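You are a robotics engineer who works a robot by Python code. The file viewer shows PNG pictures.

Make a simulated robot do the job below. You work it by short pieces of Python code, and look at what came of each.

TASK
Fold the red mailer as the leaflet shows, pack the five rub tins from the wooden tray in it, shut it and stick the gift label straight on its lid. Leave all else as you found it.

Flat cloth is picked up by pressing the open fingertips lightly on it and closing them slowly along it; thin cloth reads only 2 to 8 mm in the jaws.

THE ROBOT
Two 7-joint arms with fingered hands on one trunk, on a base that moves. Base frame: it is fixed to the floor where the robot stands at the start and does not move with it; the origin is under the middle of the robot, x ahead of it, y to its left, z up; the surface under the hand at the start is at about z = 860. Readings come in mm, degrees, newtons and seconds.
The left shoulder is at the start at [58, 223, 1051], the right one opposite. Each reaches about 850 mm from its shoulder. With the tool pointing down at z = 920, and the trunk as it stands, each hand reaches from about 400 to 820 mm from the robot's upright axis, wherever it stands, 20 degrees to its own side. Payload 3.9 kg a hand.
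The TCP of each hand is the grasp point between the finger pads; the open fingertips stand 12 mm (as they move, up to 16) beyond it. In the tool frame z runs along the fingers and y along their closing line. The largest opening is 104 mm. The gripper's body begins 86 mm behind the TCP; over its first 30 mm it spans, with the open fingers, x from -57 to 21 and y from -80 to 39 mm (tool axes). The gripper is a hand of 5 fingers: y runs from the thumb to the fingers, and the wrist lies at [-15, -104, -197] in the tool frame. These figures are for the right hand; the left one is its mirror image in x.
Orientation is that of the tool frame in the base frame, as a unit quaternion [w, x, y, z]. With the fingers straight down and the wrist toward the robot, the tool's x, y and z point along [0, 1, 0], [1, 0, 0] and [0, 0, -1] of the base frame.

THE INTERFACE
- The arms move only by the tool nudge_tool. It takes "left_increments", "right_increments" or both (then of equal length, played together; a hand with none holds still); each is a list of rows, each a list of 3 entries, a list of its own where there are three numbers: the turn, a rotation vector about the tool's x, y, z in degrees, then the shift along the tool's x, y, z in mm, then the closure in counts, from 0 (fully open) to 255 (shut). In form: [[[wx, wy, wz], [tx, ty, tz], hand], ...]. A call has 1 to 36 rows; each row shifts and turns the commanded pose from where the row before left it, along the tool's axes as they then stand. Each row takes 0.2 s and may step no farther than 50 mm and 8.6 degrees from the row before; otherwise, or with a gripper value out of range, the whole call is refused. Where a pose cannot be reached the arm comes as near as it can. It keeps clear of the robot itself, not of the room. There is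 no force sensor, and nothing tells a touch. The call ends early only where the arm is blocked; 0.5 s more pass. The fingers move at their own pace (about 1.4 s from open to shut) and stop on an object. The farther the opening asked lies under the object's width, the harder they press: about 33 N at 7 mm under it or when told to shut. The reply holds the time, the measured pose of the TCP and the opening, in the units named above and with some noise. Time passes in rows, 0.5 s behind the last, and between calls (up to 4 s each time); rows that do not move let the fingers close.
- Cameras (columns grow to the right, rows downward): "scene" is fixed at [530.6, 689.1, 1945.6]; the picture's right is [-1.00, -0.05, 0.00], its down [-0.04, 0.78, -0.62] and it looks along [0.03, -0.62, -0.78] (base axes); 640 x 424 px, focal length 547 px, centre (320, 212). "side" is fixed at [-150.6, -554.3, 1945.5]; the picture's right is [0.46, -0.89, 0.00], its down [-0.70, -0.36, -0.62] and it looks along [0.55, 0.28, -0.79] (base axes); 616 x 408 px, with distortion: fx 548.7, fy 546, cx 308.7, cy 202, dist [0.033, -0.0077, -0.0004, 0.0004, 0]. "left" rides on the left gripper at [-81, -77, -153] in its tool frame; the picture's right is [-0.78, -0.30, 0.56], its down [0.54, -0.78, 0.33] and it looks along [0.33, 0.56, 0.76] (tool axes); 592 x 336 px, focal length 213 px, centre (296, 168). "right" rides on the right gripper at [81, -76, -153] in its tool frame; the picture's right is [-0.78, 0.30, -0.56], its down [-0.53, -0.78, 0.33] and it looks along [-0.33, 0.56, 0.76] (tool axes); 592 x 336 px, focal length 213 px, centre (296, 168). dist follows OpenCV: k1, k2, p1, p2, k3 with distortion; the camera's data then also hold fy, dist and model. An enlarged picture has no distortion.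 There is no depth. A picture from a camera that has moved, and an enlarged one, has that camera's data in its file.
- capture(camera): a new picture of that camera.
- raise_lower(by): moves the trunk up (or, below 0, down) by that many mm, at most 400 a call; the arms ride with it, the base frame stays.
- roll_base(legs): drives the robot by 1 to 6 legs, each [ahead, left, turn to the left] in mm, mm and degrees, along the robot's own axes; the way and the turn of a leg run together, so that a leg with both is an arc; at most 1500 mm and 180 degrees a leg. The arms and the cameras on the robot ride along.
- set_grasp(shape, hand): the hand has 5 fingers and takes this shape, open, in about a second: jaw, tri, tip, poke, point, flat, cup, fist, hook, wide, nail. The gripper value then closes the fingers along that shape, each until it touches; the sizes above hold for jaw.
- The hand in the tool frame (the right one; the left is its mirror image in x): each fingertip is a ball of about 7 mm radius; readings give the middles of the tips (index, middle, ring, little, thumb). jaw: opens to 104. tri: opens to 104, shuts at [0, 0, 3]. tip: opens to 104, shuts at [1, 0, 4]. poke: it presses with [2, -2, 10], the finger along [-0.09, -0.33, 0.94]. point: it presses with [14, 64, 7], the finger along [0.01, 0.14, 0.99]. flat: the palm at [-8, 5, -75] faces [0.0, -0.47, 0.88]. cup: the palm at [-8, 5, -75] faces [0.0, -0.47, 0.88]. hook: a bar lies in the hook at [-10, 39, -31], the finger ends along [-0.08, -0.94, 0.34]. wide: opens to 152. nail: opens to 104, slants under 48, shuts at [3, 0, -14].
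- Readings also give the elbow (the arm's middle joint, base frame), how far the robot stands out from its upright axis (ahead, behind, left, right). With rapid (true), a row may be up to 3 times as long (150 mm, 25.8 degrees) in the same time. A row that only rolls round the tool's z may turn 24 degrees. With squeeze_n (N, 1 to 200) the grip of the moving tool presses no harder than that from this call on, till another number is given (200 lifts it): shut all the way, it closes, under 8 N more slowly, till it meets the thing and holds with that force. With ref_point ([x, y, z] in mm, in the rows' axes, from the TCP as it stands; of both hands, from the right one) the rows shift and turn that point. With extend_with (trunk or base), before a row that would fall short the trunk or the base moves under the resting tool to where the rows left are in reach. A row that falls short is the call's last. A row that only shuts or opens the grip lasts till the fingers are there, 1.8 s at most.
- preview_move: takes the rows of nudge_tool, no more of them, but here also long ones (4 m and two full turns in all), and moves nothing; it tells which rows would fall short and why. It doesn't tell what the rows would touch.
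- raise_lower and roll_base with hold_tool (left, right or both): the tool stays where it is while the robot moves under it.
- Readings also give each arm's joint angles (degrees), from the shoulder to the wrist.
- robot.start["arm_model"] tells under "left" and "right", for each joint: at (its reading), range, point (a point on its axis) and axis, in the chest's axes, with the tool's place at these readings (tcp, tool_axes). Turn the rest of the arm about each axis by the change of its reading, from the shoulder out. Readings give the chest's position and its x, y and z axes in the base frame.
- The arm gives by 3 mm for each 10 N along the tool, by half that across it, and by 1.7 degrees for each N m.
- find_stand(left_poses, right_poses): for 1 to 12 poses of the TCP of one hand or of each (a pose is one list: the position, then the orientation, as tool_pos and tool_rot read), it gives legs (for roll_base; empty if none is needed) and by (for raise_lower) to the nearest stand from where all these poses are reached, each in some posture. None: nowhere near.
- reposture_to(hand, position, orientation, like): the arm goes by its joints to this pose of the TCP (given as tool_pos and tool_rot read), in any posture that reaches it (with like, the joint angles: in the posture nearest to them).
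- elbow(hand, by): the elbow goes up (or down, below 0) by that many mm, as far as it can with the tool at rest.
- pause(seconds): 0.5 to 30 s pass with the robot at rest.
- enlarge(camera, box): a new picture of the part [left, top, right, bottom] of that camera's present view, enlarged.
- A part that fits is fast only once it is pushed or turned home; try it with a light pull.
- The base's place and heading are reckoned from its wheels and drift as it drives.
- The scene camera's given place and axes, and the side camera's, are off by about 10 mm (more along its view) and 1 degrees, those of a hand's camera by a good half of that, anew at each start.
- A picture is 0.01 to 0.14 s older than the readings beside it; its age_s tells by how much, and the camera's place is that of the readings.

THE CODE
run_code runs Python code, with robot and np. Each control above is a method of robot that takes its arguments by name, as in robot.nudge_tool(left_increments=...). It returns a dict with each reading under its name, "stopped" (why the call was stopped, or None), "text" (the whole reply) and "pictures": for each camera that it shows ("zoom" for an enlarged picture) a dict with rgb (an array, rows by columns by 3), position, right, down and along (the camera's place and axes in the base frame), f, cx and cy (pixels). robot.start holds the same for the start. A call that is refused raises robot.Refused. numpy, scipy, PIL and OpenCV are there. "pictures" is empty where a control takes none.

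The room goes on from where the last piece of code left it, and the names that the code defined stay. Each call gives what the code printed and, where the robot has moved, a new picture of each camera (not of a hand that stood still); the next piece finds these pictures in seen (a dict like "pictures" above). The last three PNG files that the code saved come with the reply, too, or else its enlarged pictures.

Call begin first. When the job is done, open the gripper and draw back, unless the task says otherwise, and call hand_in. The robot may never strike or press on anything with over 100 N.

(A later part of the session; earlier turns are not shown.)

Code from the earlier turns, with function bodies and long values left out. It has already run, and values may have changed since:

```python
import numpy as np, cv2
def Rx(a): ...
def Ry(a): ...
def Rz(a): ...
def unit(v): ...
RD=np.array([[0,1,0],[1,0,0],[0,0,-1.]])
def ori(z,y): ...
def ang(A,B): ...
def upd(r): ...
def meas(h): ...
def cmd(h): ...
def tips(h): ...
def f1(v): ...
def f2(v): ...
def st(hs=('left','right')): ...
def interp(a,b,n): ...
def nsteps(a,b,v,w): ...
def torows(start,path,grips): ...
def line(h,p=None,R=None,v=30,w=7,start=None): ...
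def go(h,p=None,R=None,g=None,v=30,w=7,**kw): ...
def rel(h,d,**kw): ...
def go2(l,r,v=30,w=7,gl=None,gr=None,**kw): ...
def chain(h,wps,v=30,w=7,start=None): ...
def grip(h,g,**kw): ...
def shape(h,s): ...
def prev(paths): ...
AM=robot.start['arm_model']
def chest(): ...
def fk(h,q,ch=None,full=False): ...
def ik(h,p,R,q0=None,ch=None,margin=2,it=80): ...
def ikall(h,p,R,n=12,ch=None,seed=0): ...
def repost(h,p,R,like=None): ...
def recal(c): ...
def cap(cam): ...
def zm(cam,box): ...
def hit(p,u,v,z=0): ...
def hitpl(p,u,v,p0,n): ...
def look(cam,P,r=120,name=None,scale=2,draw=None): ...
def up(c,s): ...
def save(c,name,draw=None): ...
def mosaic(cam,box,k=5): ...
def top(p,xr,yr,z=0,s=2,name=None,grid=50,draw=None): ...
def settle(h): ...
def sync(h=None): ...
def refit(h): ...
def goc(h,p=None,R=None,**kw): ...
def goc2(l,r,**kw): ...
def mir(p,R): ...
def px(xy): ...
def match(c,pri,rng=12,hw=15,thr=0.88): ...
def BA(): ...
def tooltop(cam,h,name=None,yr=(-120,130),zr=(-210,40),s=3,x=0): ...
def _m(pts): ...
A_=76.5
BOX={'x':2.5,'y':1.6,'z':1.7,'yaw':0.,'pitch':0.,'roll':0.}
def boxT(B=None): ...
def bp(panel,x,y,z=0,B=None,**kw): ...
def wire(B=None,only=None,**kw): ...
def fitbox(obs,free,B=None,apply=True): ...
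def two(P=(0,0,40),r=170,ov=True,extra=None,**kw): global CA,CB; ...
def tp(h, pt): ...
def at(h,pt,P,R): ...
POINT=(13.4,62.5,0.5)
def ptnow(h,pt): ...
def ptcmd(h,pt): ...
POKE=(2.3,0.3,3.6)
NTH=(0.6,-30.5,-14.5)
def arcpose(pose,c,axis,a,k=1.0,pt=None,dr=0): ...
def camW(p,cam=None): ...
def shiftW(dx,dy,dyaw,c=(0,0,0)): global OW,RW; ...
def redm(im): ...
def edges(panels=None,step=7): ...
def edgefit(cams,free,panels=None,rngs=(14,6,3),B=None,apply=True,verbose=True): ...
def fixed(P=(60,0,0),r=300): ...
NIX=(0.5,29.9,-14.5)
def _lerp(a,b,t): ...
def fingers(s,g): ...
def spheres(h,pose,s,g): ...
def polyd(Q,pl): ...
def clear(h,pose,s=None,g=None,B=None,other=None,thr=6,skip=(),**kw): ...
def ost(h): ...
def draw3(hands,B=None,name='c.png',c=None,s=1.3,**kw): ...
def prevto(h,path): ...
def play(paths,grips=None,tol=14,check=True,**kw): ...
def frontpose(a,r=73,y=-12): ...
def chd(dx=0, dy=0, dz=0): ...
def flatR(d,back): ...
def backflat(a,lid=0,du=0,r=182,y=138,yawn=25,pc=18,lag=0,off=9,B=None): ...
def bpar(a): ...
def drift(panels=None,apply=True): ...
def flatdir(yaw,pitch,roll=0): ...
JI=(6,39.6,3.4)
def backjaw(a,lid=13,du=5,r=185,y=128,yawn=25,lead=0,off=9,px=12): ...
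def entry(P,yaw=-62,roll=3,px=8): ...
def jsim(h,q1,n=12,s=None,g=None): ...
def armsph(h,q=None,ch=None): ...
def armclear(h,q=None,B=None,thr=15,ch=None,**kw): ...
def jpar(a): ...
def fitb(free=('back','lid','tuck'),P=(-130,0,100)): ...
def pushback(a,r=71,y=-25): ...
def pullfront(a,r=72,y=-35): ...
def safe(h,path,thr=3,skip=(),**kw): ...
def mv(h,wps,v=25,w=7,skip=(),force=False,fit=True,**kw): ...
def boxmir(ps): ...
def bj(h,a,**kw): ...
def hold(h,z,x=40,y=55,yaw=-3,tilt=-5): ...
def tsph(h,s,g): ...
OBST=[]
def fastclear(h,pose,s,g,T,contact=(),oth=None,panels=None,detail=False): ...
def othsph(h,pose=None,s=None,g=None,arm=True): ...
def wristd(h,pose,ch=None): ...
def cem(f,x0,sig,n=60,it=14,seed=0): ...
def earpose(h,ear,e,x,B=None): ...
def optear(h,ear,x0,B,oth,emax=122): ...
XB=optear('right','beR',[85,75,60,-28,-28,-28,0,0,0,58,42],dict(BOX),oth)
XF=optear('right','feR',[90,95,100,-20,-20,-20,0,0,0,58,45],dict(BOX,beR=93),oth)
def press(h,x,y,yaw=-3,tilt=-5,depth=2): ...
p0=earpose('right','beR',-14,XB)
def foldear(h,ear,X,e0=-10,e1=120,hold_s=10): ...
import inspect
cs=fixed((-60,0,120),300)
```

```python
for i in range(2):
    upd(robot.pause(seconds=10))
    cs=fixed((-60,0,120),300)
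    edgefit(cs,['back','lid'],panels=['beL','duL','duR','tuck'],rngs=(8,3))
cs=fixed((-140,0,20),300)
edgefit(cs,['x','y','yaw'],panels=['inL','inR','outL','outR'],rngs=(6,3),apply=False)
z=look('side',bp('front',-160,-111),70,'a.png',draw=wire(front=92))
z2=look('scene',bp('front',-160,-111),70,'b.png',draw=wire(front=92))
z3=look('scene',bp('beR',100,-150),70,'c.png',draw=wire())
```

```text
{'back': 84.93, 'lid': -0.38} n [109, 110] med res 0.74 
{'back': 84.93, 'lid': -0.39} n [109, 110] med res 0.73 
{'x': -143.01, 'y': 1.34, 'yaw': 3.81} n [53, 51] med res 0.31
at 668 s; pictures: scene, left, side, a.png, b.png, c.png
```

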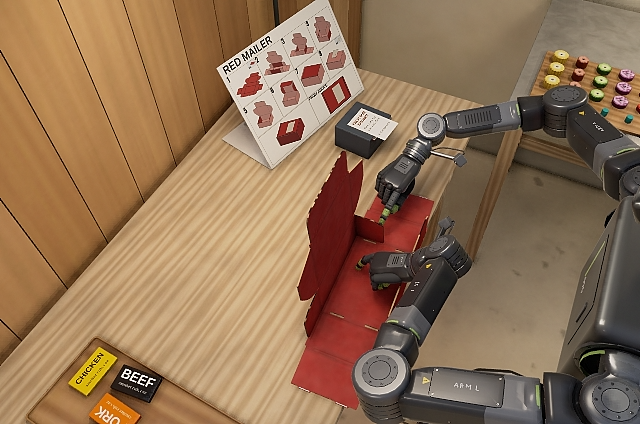

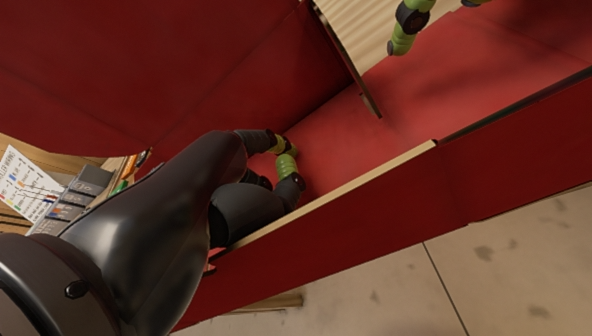

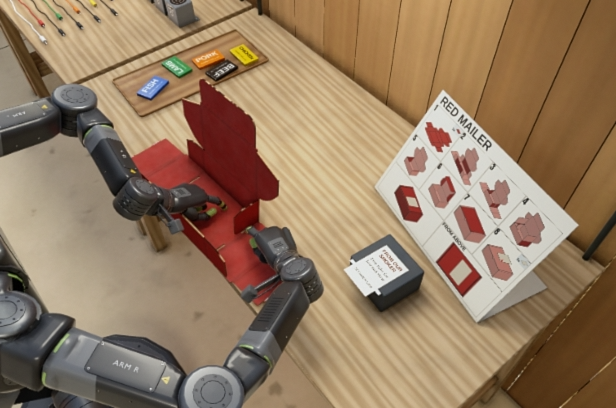

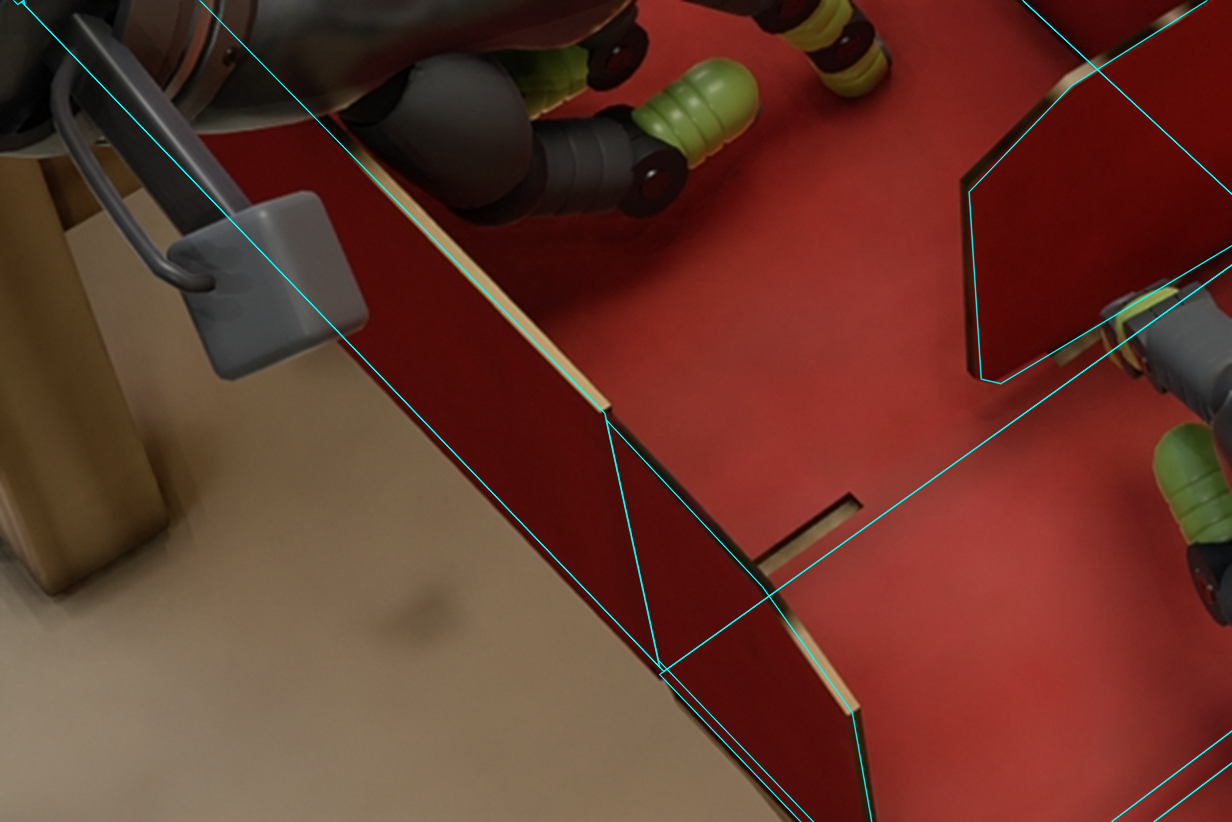

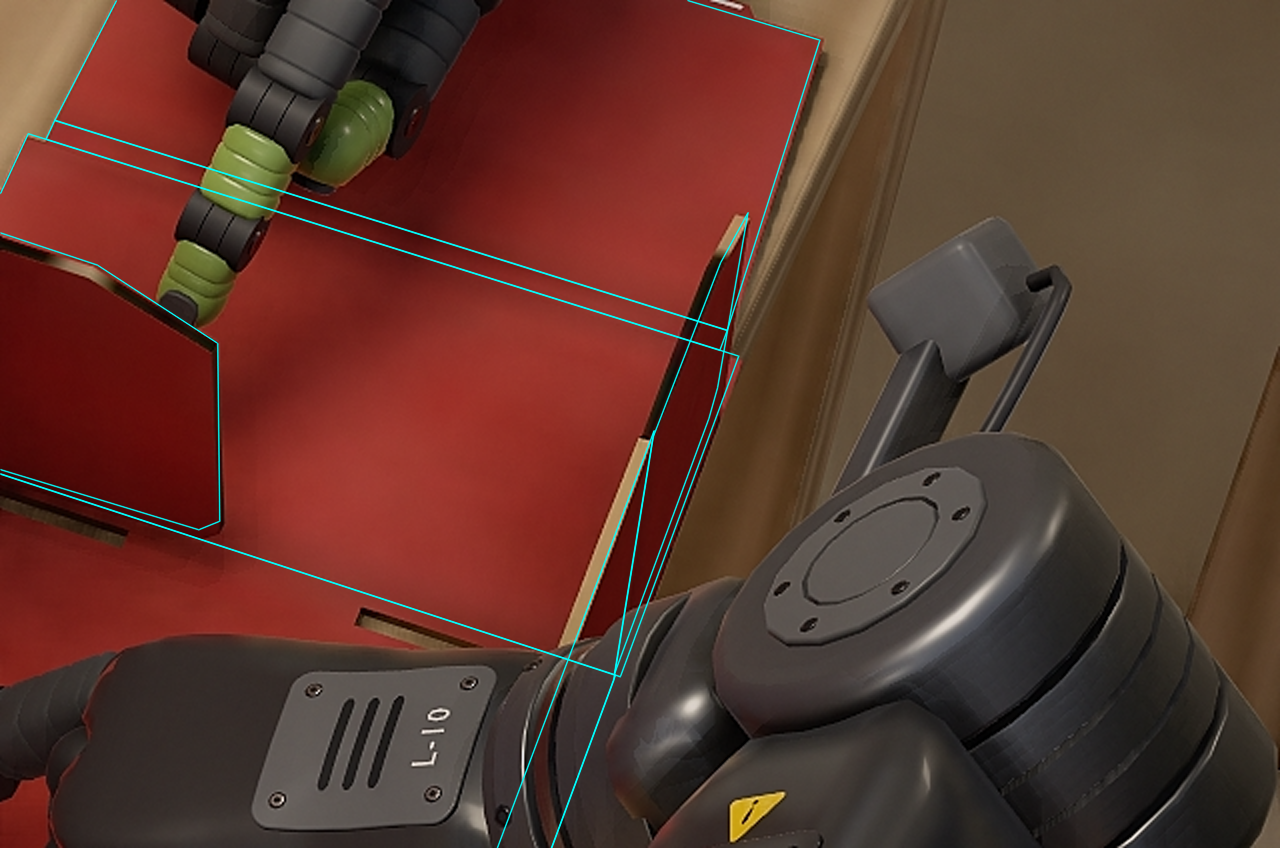

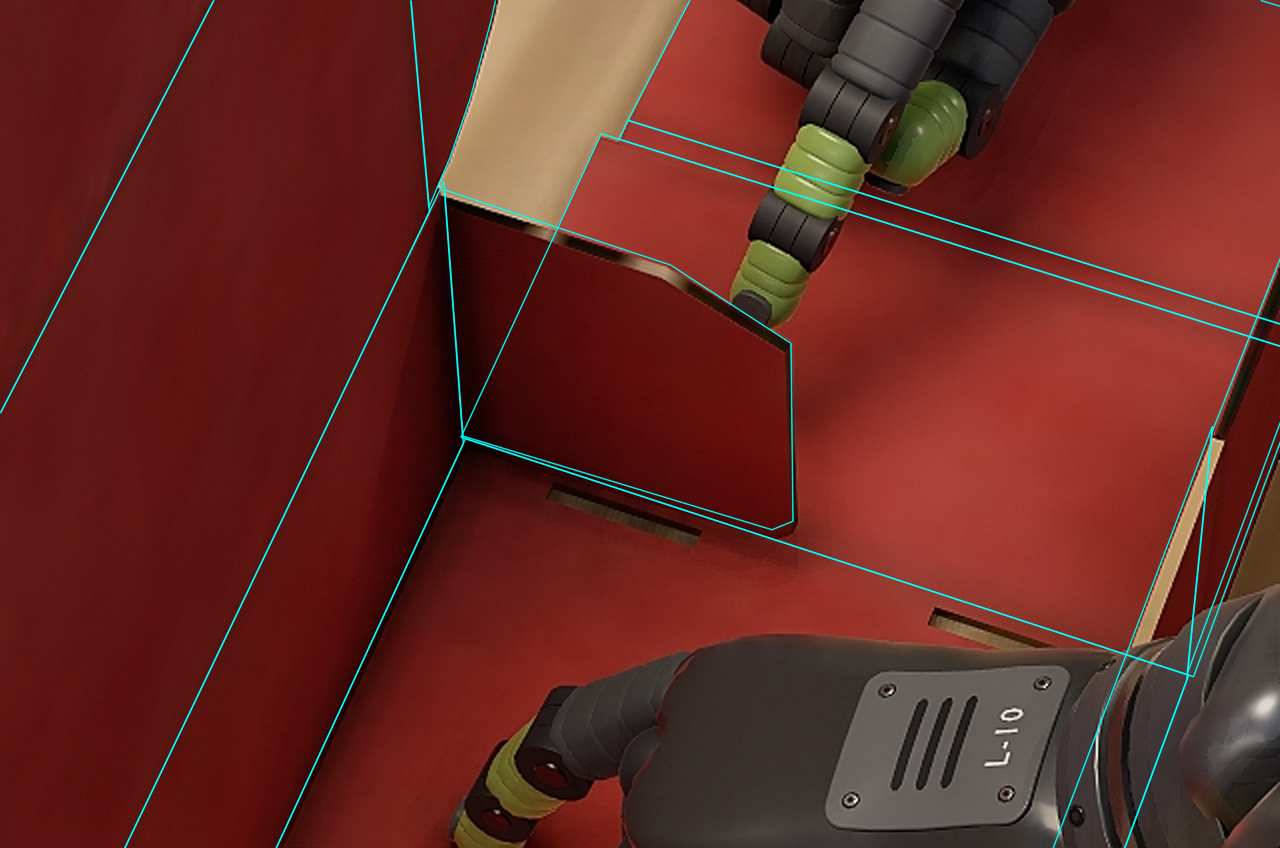

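```python
BOX.update(x=-143.0,y=1.3,yaw=3.85,front=93,beR=93.5)
src='''
def earpose(h,ear,e,x,B=None,dz=None,dr=0):
    s=1 if ear[-1]=='L' else -1; sx=1 if ear[0]=='b' else -1
    kn=[0,60,122]; I=lambda v:np.interp(e,kn,v)
    yaw,tilt,roll=I(x[0:3]),I(x[3:6]),I(x[6:9]); r,z=x[9]+dr,x[10]+(np.interp(e,[0,30,122],[14,13,0]) if dz is None else dz)
    R=Rz(BOX['yaw']-s*yaw)@Ry(tilt)@Rx(s*roll)@RD
    return at(h,POINT,bp(ear,sx*(A_+z),s*(111+r),-9,B=B,**{ear:e}),R)
def earback(h,ear,X,e1=120,e2=75,B=None):
    return [earpose(h,ear,e,X,B,dz=np.interp(e,[90,e1],[-4,0]),dr=np.interp(e,[90,e1],[4,0])) for e in np.linspace(e1-4,e2,10)]
'''
open('lib11.py','w').write(src); exec(src)
oth=othsph('left')
Bf=dict(BOX,front=92)
for e in [-12,0,20,40,60,80,100,120]:
    ps=earpose('right','feR',e,XF,Bf); print(e,f1(ps[0]),fastclear('right',ps,'point',0,boxT(dict(Bf,feR=max(e,0))),[('feR',['i3'])],oth,detail=True),round(wristd('right',ps)))
for ps in earback('right','feR',XF,B=Bf)[::3]: print(fastclear('right',ps,'point',0,boxT(dict(Bf,feR=93)),[('feR',['i3'])],oth,detail=True))
p0=earpose('right','feR',-14,XF,Bf); c=cmd('right')
wps=[(c[0]+[0,-25,5],c[1]),(c[0]+[-10,-45,95],c[1]),(p0[0]+[-15,-5,85],p0[1]),(p0[0]+[-15,-5,0],p0[1]),p0]
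print(safe('right',chain('right',wps,v=8,w=4),thr=8))
print(prevto('right',chain('right',wps)+[earpose('right','feR',e,XF,Bf) for e in np.linspace(-10,120,20)]))
```

```text
-12 [-252.2, -225.0, 21.8] (np.float64(21.38011350203119), 'feR:i2') 287
0 [-239.8, -227.4, 21.4] (np.float64(9.110283243898781), 'feR:i2') 297
20 [-209.2, -228.5, 19.1] (np.float64(9.91371455021213), 'feR:i2') 361
40 [-180.3, -220.8, 15.8] (np.float64(10.587357172202768), 'feR:i2') 423
60 [-155.8, -205.4, 11.6] (np.float64(11.138194298424366), 'feR:i2') 481
80 [-145.9, -186.2, 8.4] (np.float64(11.981770998351273), 'feR:i2') 490
100 [-143.2, -165.1, 5.4] (np.float64(11.565440916754753), 'feR:i2') 493
120 [-147.8, -144.6, 2.7] (np.float64(9.933775586071999), 'feR:i2') 490
(np.float64(-8.611439353518994), 'feR:i2')
(np.float64(1.649128385474878), 'feR:i2')
(np.float64(15.44162595079328), 'beR:i3')
(np.float64(16.00004056788412), 'inR:m2')
{}
every row is in reach
at 668 s; pictures: scene, side
```

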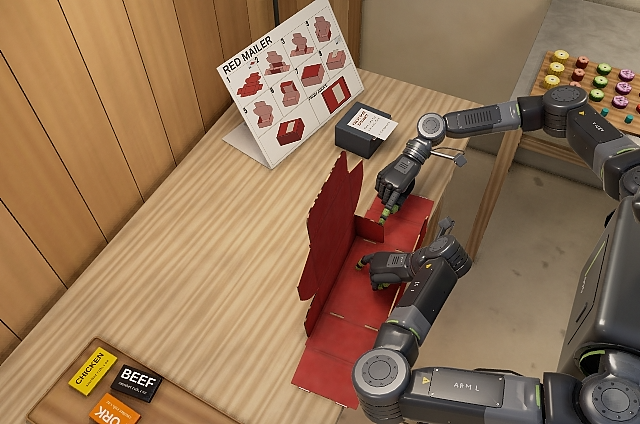

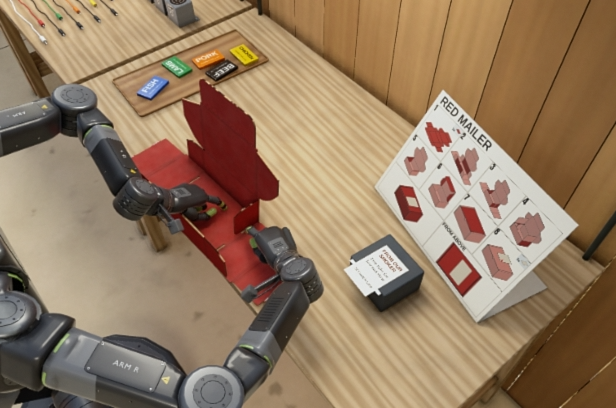

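```python
mv('right',wps)
st('right')
two(bp('feR',-120,-160),110)
```

```text
right point p [-254.0, -226.0, 21.2] err [0.1, -1.0, -0.4] aerr 0.1 z [0.47, 0.23, -0.85] y [0.54, 0.69, 0.48] w 0.0 q [111, 90, -148, 134, -50, -11, 102] elb [-570, -550, 290]
at 674 s; pictures: scene, right, left, side, a.png, b.png
```

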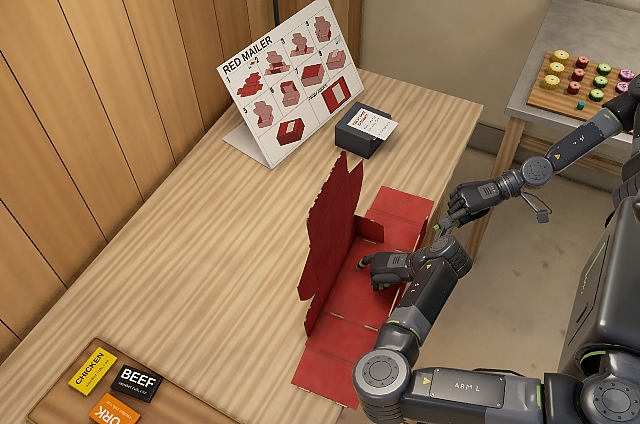

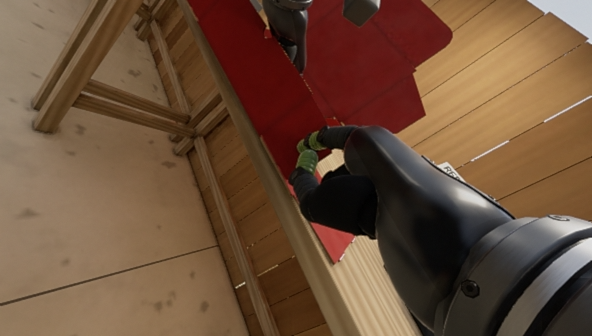

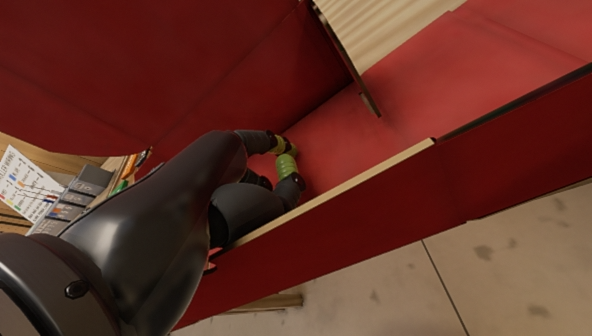

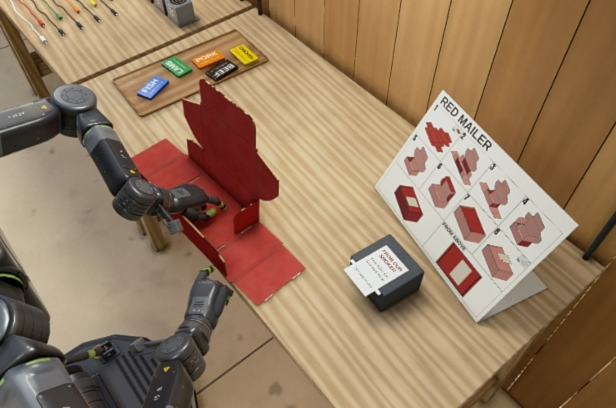

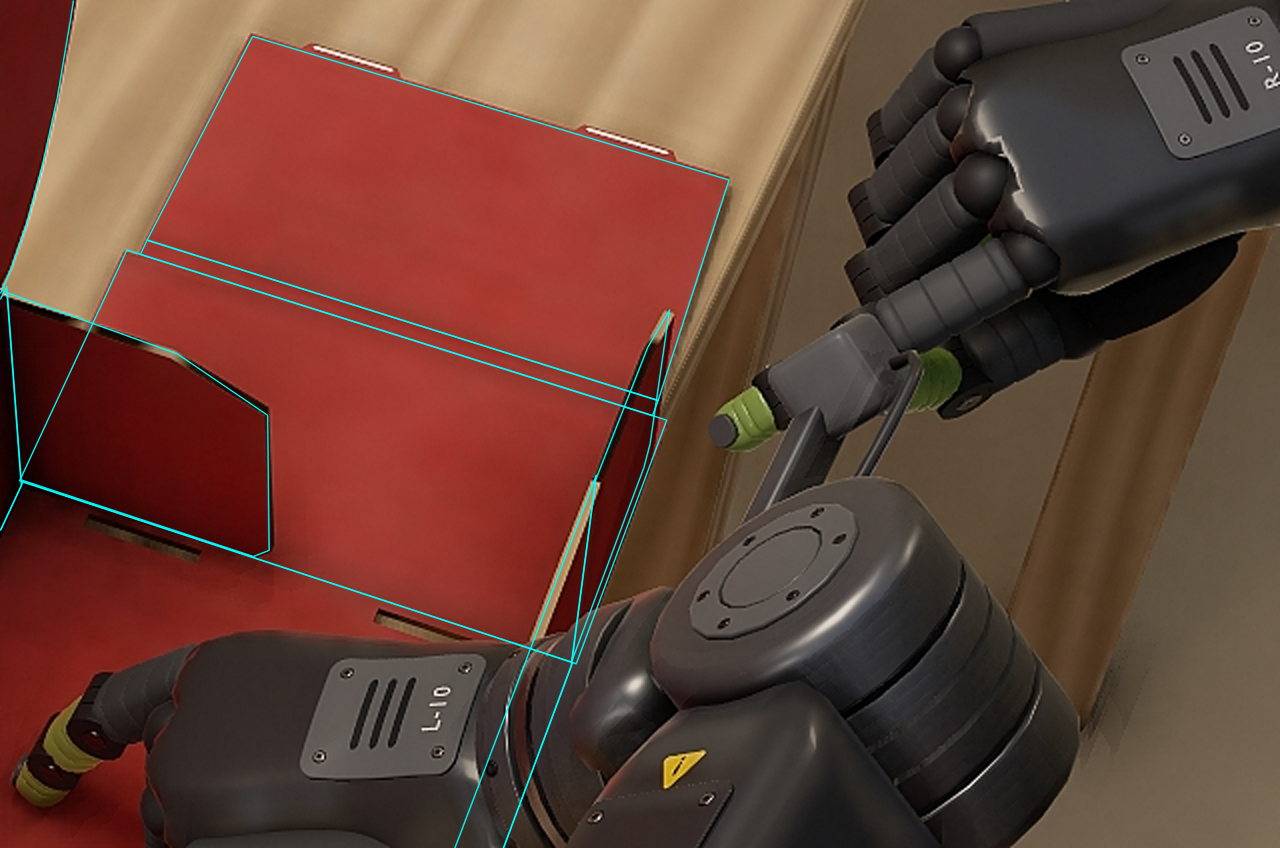

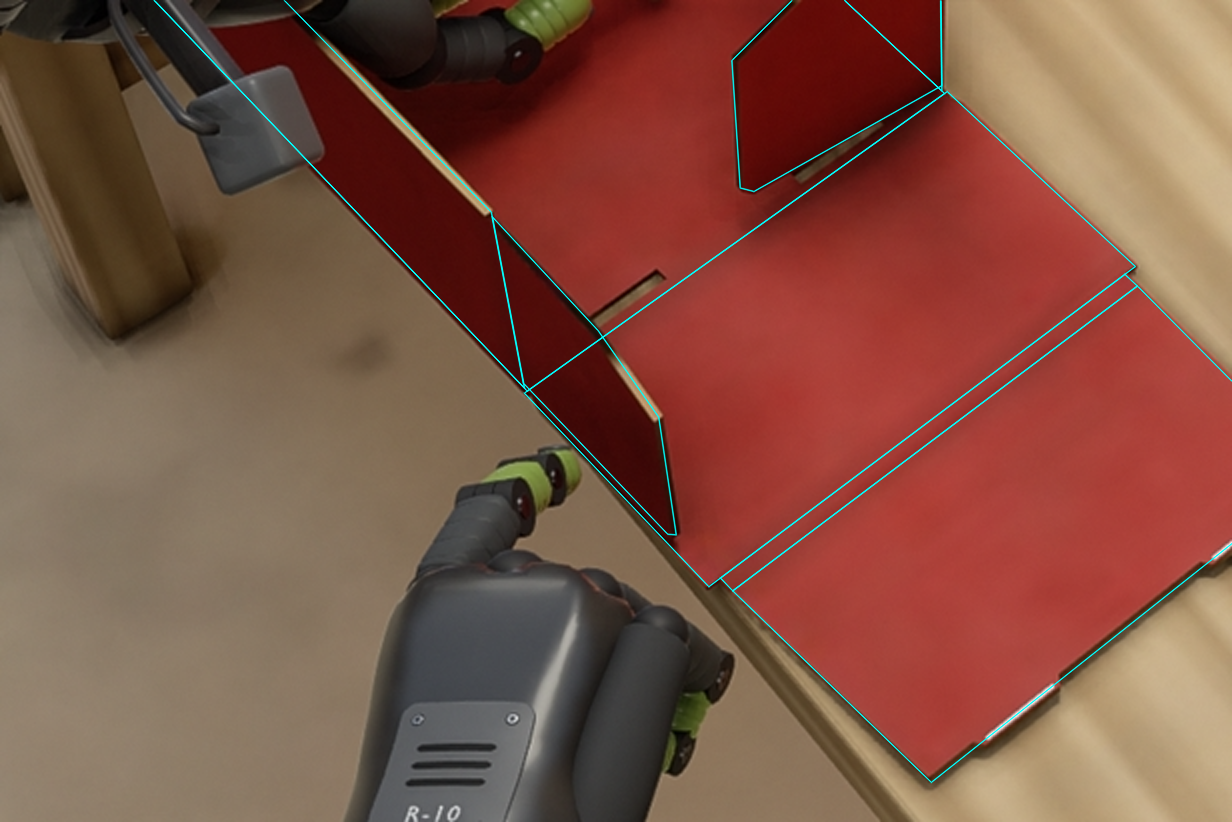

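```python
play({'right':[earpose('right','feR',e,XF,Bf) for e in np.linspace(-10,70,21)]})
look('scene',bp('front',-130,-111),80,'a.png',draw=wire(front=92,feR=70))
play({'right':[earpose('right','feR',e,XF,Bf) for e in np.linspace(74,120,12)]})
upd(robot.pause(seconds=8))
look('scene',bp('front',-130,-111),80,'b.png',draw=wire(front=92,feR=120))
st()
play({'right':earback('right','feR',XF,B=Bf)})
look('scene',bp('front',-130,-111),80,'c.png',draw=wire(front=92,feR=93))
```

```text
left point p [-167.8, -14.4, 0.4] err [-1.0, -1.7, 3.3] aerr 1.2 z [0.11, 0.01, -0.99] y [0.99, 0.12, 0.11] w 0.0 q [77, 15, -95, 110, 30, -96, 102] elb [-279, 288, 209]
right point p [-148.6, -143.9, 3.0] err [-0.8, 0.7, 0.3] aerr 0.3 z [0.03, 0.48, -0.88] y [0.08, 0.87, 0.48] w 0.0 q [47, 49, -52, 87, -56, 59, 104] elb [-422, -458, 143]
at 695 s; pictures: scene, right, left, side, a.png, b.png, c.png
```

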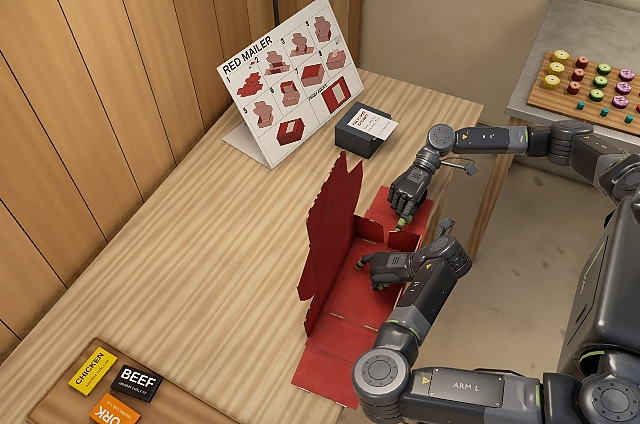

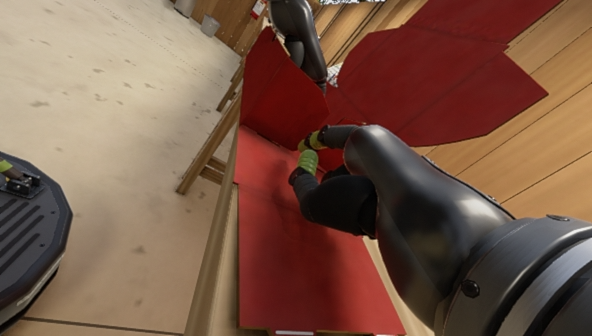

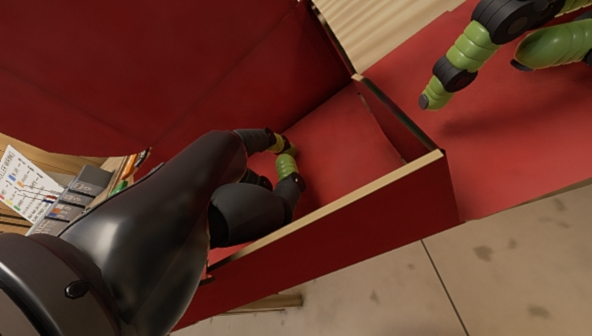

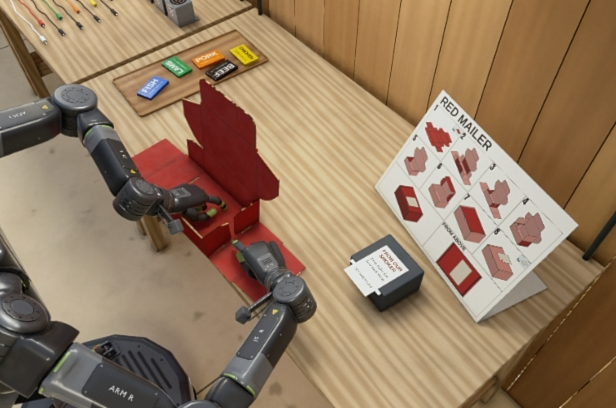

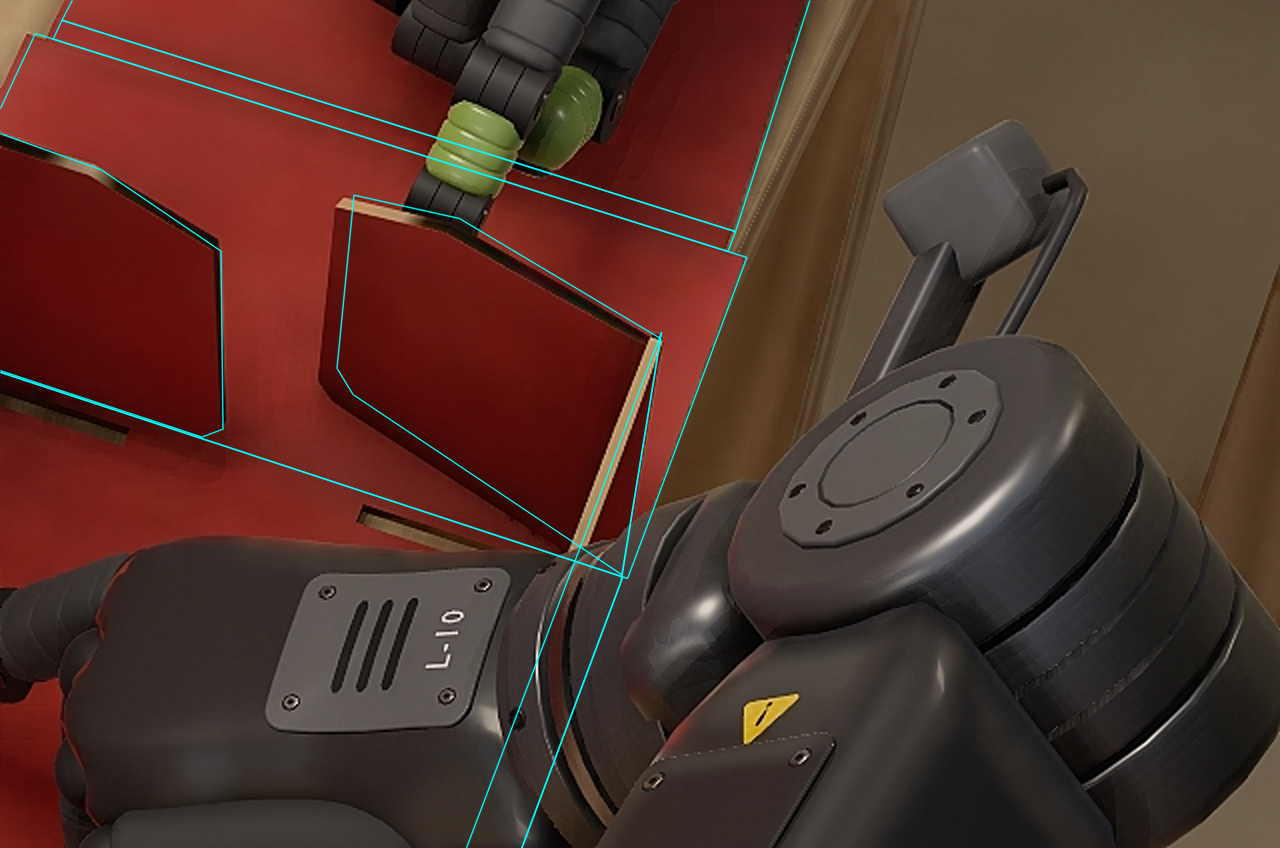

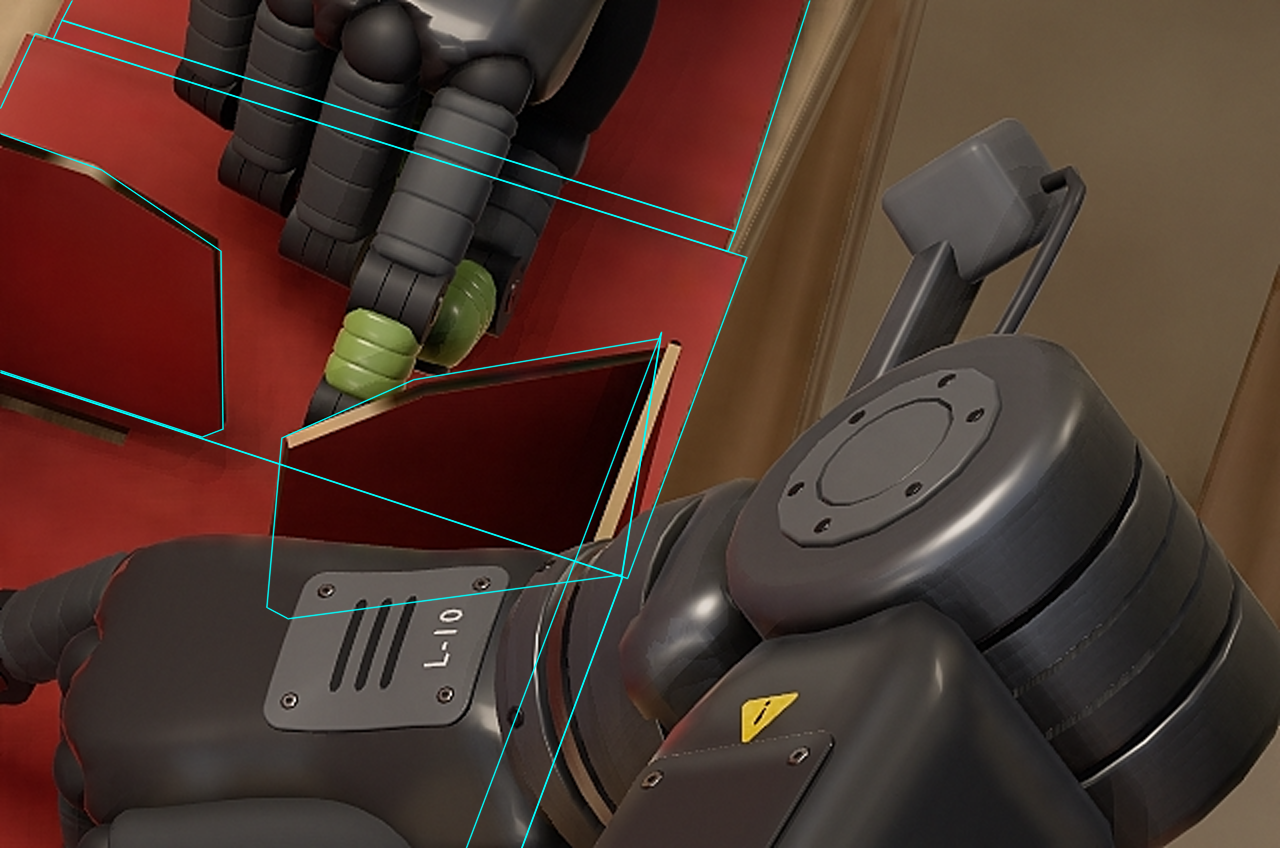

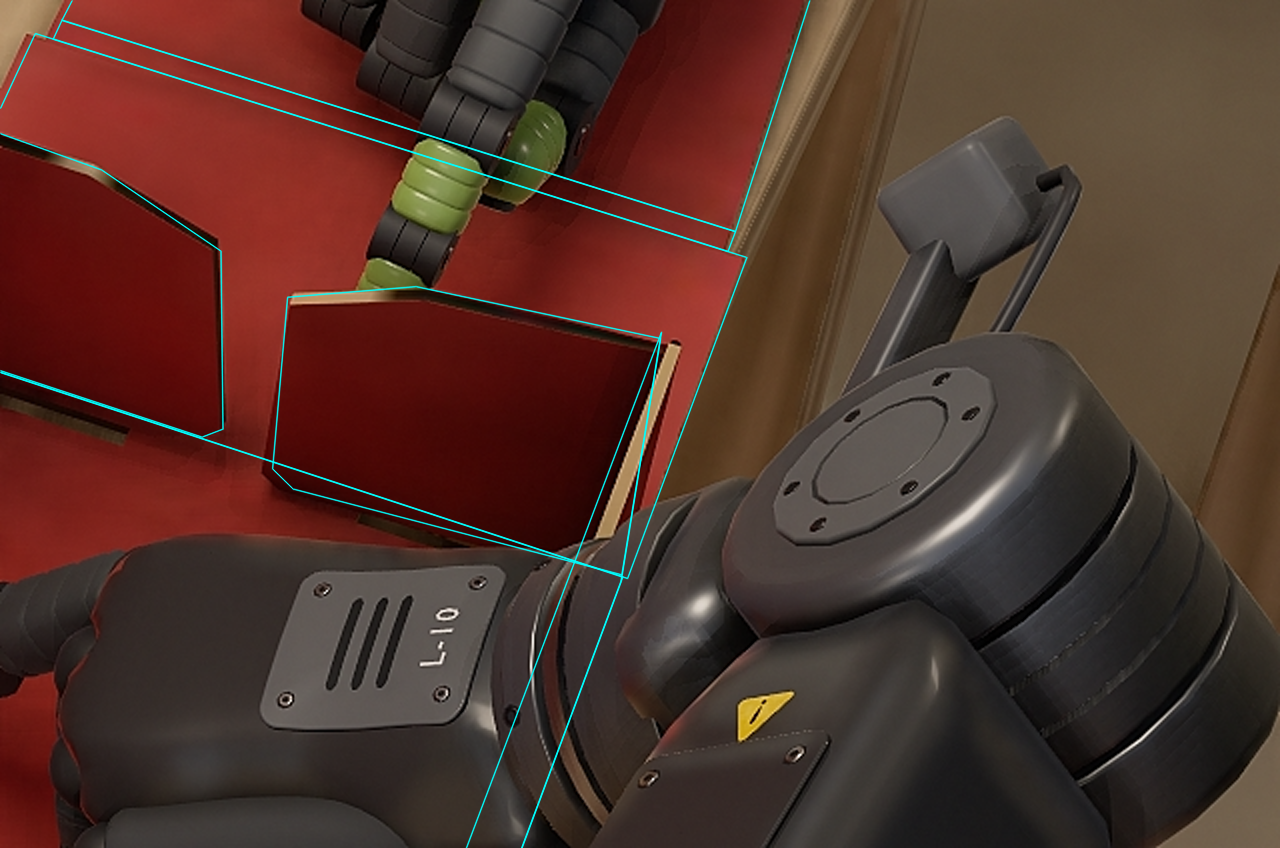

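```python
BOX.update(front=89,feR=93)
src='''
def optpath(h,fn,ts,x0,sig,angs,s='point',g=0,contact=(),oth=None,reg=lambda x:0,cap_=9,n=50,it=12,wmax=585,wmin=290,seed=0,B=None):
    Ts=[boxT(dict(B or BOX,**angs(t))) for t in ts]; ch=chest()
    def f(x,det=False):
        c=[];pen=0
        for t,T in zip(ts,Ts):
            ps=fn(t,x); c.append(fastclear(h,ps,s,g,T,contact,oth,detail=True)); w=wristd(h,ps,ch); pen+=max(0,w-wmax)*0.5+max(0,wmin-w)*0.5
        if det: return [(round(float(a),1),str(b)) for a,b in c],round(pen,1)
        v=np.minimum([a for a,b in c],cap_)
        return -v.min()-0.2*v.mean()+pen+reg(x)
    v,x=cem(f,x0,sig,n=n,it=it,seed=seed); print(f1(x),f(x,True)); return x
def openpose(h,ear,e,x):
    s=1 if ear[-1]=='L' else -1; sx=1 if ear[0]=='b' else -1
    kn=[0,50,100]; I=lambda v:np.interp(e,kn,v)
    R=Rz(BOX['yaw']-s*I(x[0:3]))@Ry(I(x[3:6]))@Rx(s*I(x[6:9]))@RD
    return at(h,POINT,bp(ear,sx*(A_+x[10]),s*(111+x[9]),7.5,**{ear:e}),R)
'''
open('lib11.py','a').write(src); exec(src)
oth=othsph('left')
XO=optpath('right',lambda e,x:openpose('right','beR',e,x),[102,93,70,45,20,-3],[20,50,80,-5,0,8,0,0,0,58,58],[15]*3+[8]*3+[8]*3+[3,4],lambda e:{'beR':min(e,93.5)},contact=[('beR',['i3'])],oth=oth,
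  reg=lambda x:0.03*np.abs(x[6:9]).sum()+0.015*np.abs(np.diff(x[:9].reshape(3,3))).sum()+2*max(0,x[9]-60)+2*max(0,45-x[9])+2*max(0,x[10]-60)+2*max(0,40-x[10]),cap_=6)
for a in [80,85,100,110,123]:
    ps=bj('right',a); I=lambda v:np.interp(a,[50,78,95,125],v)
    print(a,f1(ps[0]),f2(ps[1][:,2]),f2(ps[1][:,1]),round(wristd('right',ps)),clear('right',ps,'jaw',90,other=ost('left'),back=a,beR=0,lid=I([2,2,4,7]),duR=I([2,2,4,7])), clear('left',cmd('left'),back=a,lid=7,thr=15,skip=['base','table','front']),armclear('left',back=a,lid=7))
```

```text
[32.8, 32.2, 29.1, 10.3, 24.8, 29.2, 4.0, 7.4, 19.0, 58.5, 59.8] ([(10.1, 'beR:i2'), (1.6, 'beR:i2'), (1.4, 'beR:i2'), (1.4, 'beR:i2'), (3.1, 'beR:i2'), (5.1, 'beR:i2')], 0.0)
80 [-61.7, -132.5, 173.4] [-0.2, 0.98, 0.06] [0.97, 0.2, -0.13] 501 {'duR:i1': -1.2, 'duR:i2': -1.6, 'duR:i3': -0.8, 'duR:l2': 5.3, 'duR:l3': 3.7, 'duR:m3': 0.3, 'duR:r3': 1.4} {} {}
85 [-77.8, -133.7, 172.2] [-0.2, 0.98, 0.04] [0.98, 0.21, -0.03] 490 {'duR:i1': -0.8, 'duR:i2': -1.4, 'duR:i3': -0.6, 'duR:l2': 5.6, 'duR:l3': 3.9, 'duR:m3': 0.3, 'duR:r3': 1.5} {} {}
100 [-124.4, -137.3, 160.3] [-0.2, 0.98, -0.03] [0.95, 0.2, 0.23] 463 {'duR:i1': 0.4, 'duR:i2': -1.0, 'duR:i3': -0.2, 'duR:l2': 5.8, 'duR:l3': 3.7, 'duR:m3': 0.0, 'duR:r3': 1.1} {} {}
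110 [-153.2, -139.4, 146.1] [-0.19, 0.98, -0.06] [0.9, 0.2, 0.38] 452 {'duR:i1': 1.0, 'duR:i2': -0.7, 'duR:i3': 0.1, 'duR:l2': 4.7, 'duR:l3': 2.4, 'duR:m3': -0.6, 'duR:r3': 0.0} {} {}
123 [-185.9, -141.7, 119.8] [-0.17, 0.98, -0.09] [0.81, 0.19, 0.56] 451 {'duR:i1': 1.9, 'duR:i2': -0.4, 'duR:i3': 0.2, 'duR:l2': 3.3, 'duR:l3': 0.7, 'duR:m3': -1.3, 'duR:r2': 5.8, 'duR:r3': -1.4} {'lid:i1': 11.2, 'lid:m1': 9.8, 'lid:palm': 9.2, 'lid:r1': 12.7} {'tuck:arm': 7.4}
at 695 s; pictures: none, as the robot has not moved
```

```python
c=cmd('right'); p0=openpose('right','beR',103,XO)
wps=[(c[0]+[0,-15,10],c[1]),(c[0]+[0,-25,90],c[1]),(p0[0]+[0,0,45],p0[1]),p0]
print(safe('right',chain('right',wps,v=8,w=4),thr=6))
pth=[openpose('right','beR',e,XO) for e in np.linspace(99,-2,26)]
print(prevto('right',chain('right',wps)+pth[::3]))
mv('right',wps)
look('scene',bp('beR',130,-150),90,'a.png',draw=wire())
play({'right':pth}); st()
BOX['beR']=0
look('scene',bp('beR',130,-150),120,'b.png',draw=wire())
```

```text
{}
right hand would fall short: row 12, 13, 14, 15 (row 12: joint 6, 7 at its end (1 is at the shoulder); short by 3.0 mm and 2.0 degrees; another posture of the arm reaches the last pose; with extend_with the robot looks for a place from which the rows are in reach)
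Traceback (most recent call last):
  File "code80", line 6, in <module>
    mv('right',wps)
    ~~^^^^^^^^^^^^^
  File "code60", line 14, in mv
    play({h:path})
    ~~~~^^^^^^^^^^
RuntimeError: PREVIEW: right hand would fall short: row 13, 14, 15, 16 (row 13: joint 6, 7 at its end (1 is at the shoulder); short by 3.0 mm and 2.0 degrees; another posture of the arm reaches the last pose; with extend_with the robot looks for a place from which the rows are in reach)
right
at 695 s; pictures: scene, side
```

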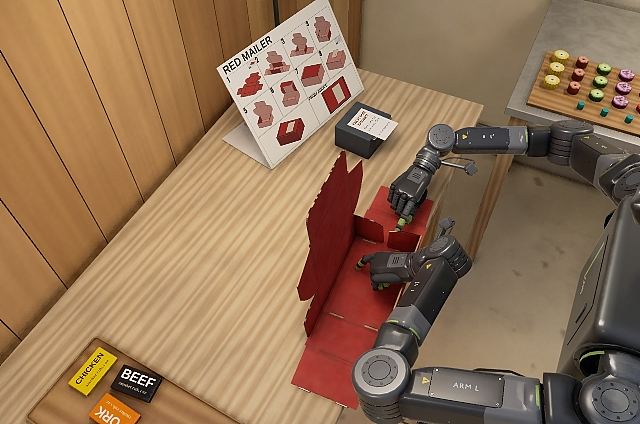

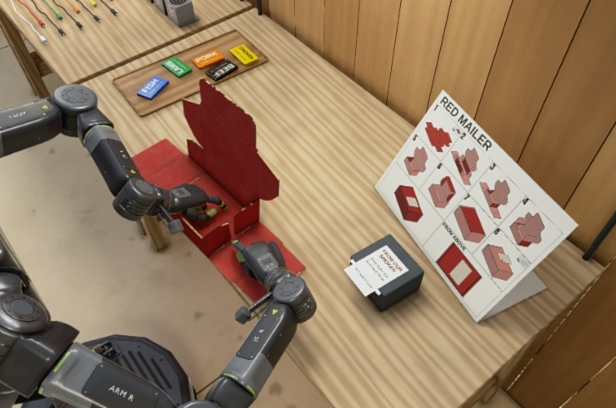

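```python
print(AM['right']['range'],AM['left']['range']); st()
for ps in [wps[1],wps[2],p0,pth[-1],bj('right',85),bj('right',122)]:
    print(f1(ps[0]))
    for m,q,e in ikall('right',*ps,n=14)[:5]: print('  ',round(m),[int(v) for v in q],[int(v) for v in e])
```

```text
[[-66.0, 170.0], [-23.0, 147.0], [-147.0, 147.0], [2.0, 144.0], [-164.0, 164.0], [-115.0, 115.0], [-172.0, 172.0]] [[-66.0, 170.0], [-23.0, 147.0], [-147.0, 147.0], [2.0, 144.0], [-164.0, 164.0], [-115.0, 115.0], [-172.0, 172.0]]
left point p [-167.1, -14.5, 0.2] err [-0.4, -1.8, 3.1] aerr 1.0 z [0.1, 0.01, -0.99] y [0.99, 0.12, 0.1] w 96.1 q [77, 15, -95, 110, 30, -96, 102] elb [-279, 288, 209]
right point p [-144.6, -192.3, -0.7] err [-0.4, -0.2, 0.9] aerr 0.2 z [0.08, 0.48, -0.88] y [0.12, 0.87, 0.48] w 95.7 q [44, 54, -49, 85, -52, 60, 100] elb [-441, -476, 150]
[-144.2, -217.1, 88.4]
   49 [50, 58, -46, 88, -49, 65, 107] [-445, -494, 189]
   30 [35, 41, -12, 88, -73, 84, 118] [-438, -435, 102]
   30 [35, 41, -12, 88, 106, -84, -61] [-438, -435, 102]
   11 [112, 58, -136, 88, 3, 51, 71] [-411, -492, 350]
   5 [-60, 126, 31, 88, 13, 52, 63] [-399, -478, 376]
[-147.3, -126.1, 145.8]
   6 [137, 11, -141, 97, -62, 53, -161] [-350, -272, 519]
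   5 [85, 25, -68, 97, -113, 109, -159] [-287, -346, 267]
   4 [83, 24, -66, 97, 65, -111, 19] [-287, -343, 259]
   2 [140, 8, -144, 97, 121, -50, 16] [-356, -258, 528]
[-147.3, -126.1, 100.8]
   8 [79, 26, -69, 98, -118, 106, -159] [-293, -348, 238]
   3 [133, 9, -143, 98, -67, 48, -156] [-333, -263, 500]
   3 [133, 9, -143, 98, 113, -48, 23] [-334, -262, 501]
   3 [73, 23, -61, 98, 55, -112, 17] [-296, -336, 208]
[-96.6, -210.1, 74.3]
   45 [94, 50, -94, 98, 81, -61, 12] [-366, -462, 305]
   18 [51, 32, -29, 98, 52, -96, -2] [-367, -391, 128]
   4 [-61, 135, 51, 98, 95, -42, 13] [-362, -439, 394]
   3 [46, 22, -17, 98, -138, 105, 168] [-364, -343, 94]
   3 [46, 23, -17, 98, -138, 105, 169] [-364, -344, 95]
[-77.8, -133.7, 172.2]
   34 [32, 10, 10, 85, 89, -78, 30] [-411, -287, 32]
   23 [32, 12, 8, 85, -89, 76, -149] [-413, -293, 33]
   22 [35, 2, 20, 85, -100, 88, -150] [-397, -240, 34]
   21 [35, 1, 21, 85, -101, 89, -150] [-395, -235, 35]
   17 [100, 50, -129, 85, 48, 46, 132] [-367, -463, 317]
[-183.6, -141.5, 122.1]
   45 [23, 52, -36, 96, -8, 46, 126] [-501, -475, 111]
   41 [11, 23, 1, 96, 123, -64, -19] [-522, -353, 6]
   39 [19, 49, -29, 96, -16, 47, 132] [-508, -463, 92]
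   30 [80, 60, -117, 96, 46, 57, 85] [-419, -498, 254]
   29 [81, 60, -118, 96, -133, -57, -94] [-418, -498, 255]
at 695 s; pictures: none, as the robot has not moved
```

```python
BOX['beR']=93.5
XO=optpath('right',lambda e,x:openpose('right','beR',e,x),[104,93,70,45,20,0],[20,40,60,-5,0,0,0,0,0,58,60],[15]*3+[6]*3+[8]*3+[3,3],lambda e:{'beR':min(e,93.5)},contact=[('beR',['i3','i2'])],oth=oth,
  reg=lambda x:0.05*np.abs(x[6:9]).sum()+0.015*np.abs(np.diff(x[:9].reshape(3,3))).sum()+2*max(0,x[9]-60)+2*max(0,45-x[9])+2*max(0,x[10]-62)+2*max(0,40-x[10])+np.maximum(x[3:6]-3,0).sum()+0.2*np.maximum(-x[3:6],0).sum(),cap_=6)
c=cmd('right'); p0=openpose('right','beR',106,XO)
wps=[(c[0]+[0,-15,10],c[1]),(c[0]+[0,-25,90],c[1]),(p0[0]+[0,0,40],p0[1]),p0]
print(safe('right',chain('right',wps,v=8,w=4),thr=6))
pth=[openpose('right','beR',e,XO) for e in np.linspace(102,0,26)]
print(prevto('right',chain('right',wps)+pth[::3]))
for e in [93,50,0]: print(clear('right',openpose('right','beR',e,XO),beR=e))
```

```text
[31.5, 30.8, 31.4, 0.8, 1.4, 1.5, -0.0, -0.1, -0.5, 56.1, 58.3] ([(14.8, 'beR:t3'), (14.6, 'feR:t2'), (17.5, 'beR:i1'), (19.9, 'beR:i1'), (22.4, 'beR:i1'), (23.7, 'beR:i1')], 0.0)
{'beR:i2': 5.4}
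every row is in reach
{'beR:i2': -5.8, 'beR:i3': -5.0}
{'beR:i2': 0.1, 'beR:i3': 0.3}
{'beR:i3': 0.3}
at 695 s; pictures: scene, side
```

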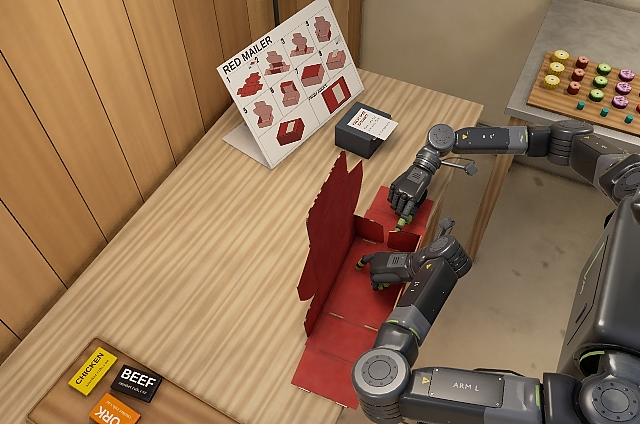

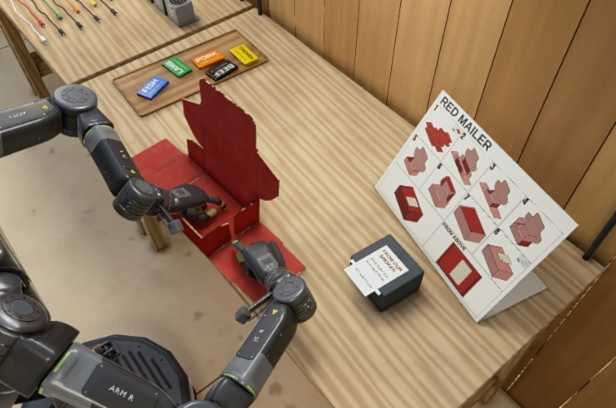

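```python
mv('right',wps)
look('scene',bp('beR',130,-150),90,'a.png',draw=wire())
play({'right':pth}); st()
BOX['beR']=0
look('scene',bp('beR',130,-150),120,'b.png',draw=wire())
cs=fixed((-60,0,120),300)
edgefit(cs,['back','lid'],panels=['beL','duL','duR','tuck'],rngs=(20,8,3),verbose=2)
```

```text
left point p [-166.6, -13.8, -0.2] err [0.1, -1.1, 2.7] aerr 1.2 z [0.11, 0.01, -0.99] y [0.99, 0.12, 0.11] w 0.2 q [77, 15, -95, 110, 30, -96, 102] elb [-277, 290, 210]
right point p [-99.2, -206.2, 59.8] err [1.8, 1.3, -2.0] aerr 1.5 z [-0.0, 0.01, -1.0] y [0.8, 0.59, 0.0] w 95.7 q [38, 17, -4, 104, -141, 102, 163] elb [-395, -317, 52]
{'back': 79.74, 'lid': 0.02} n [108, 109] med res 0.70 {'beL': 32, 'duL': 54, 'duR': 55, 'tuck': 76}
at 705 s; pictures: scene, right, left, side, a.png, b.png
```

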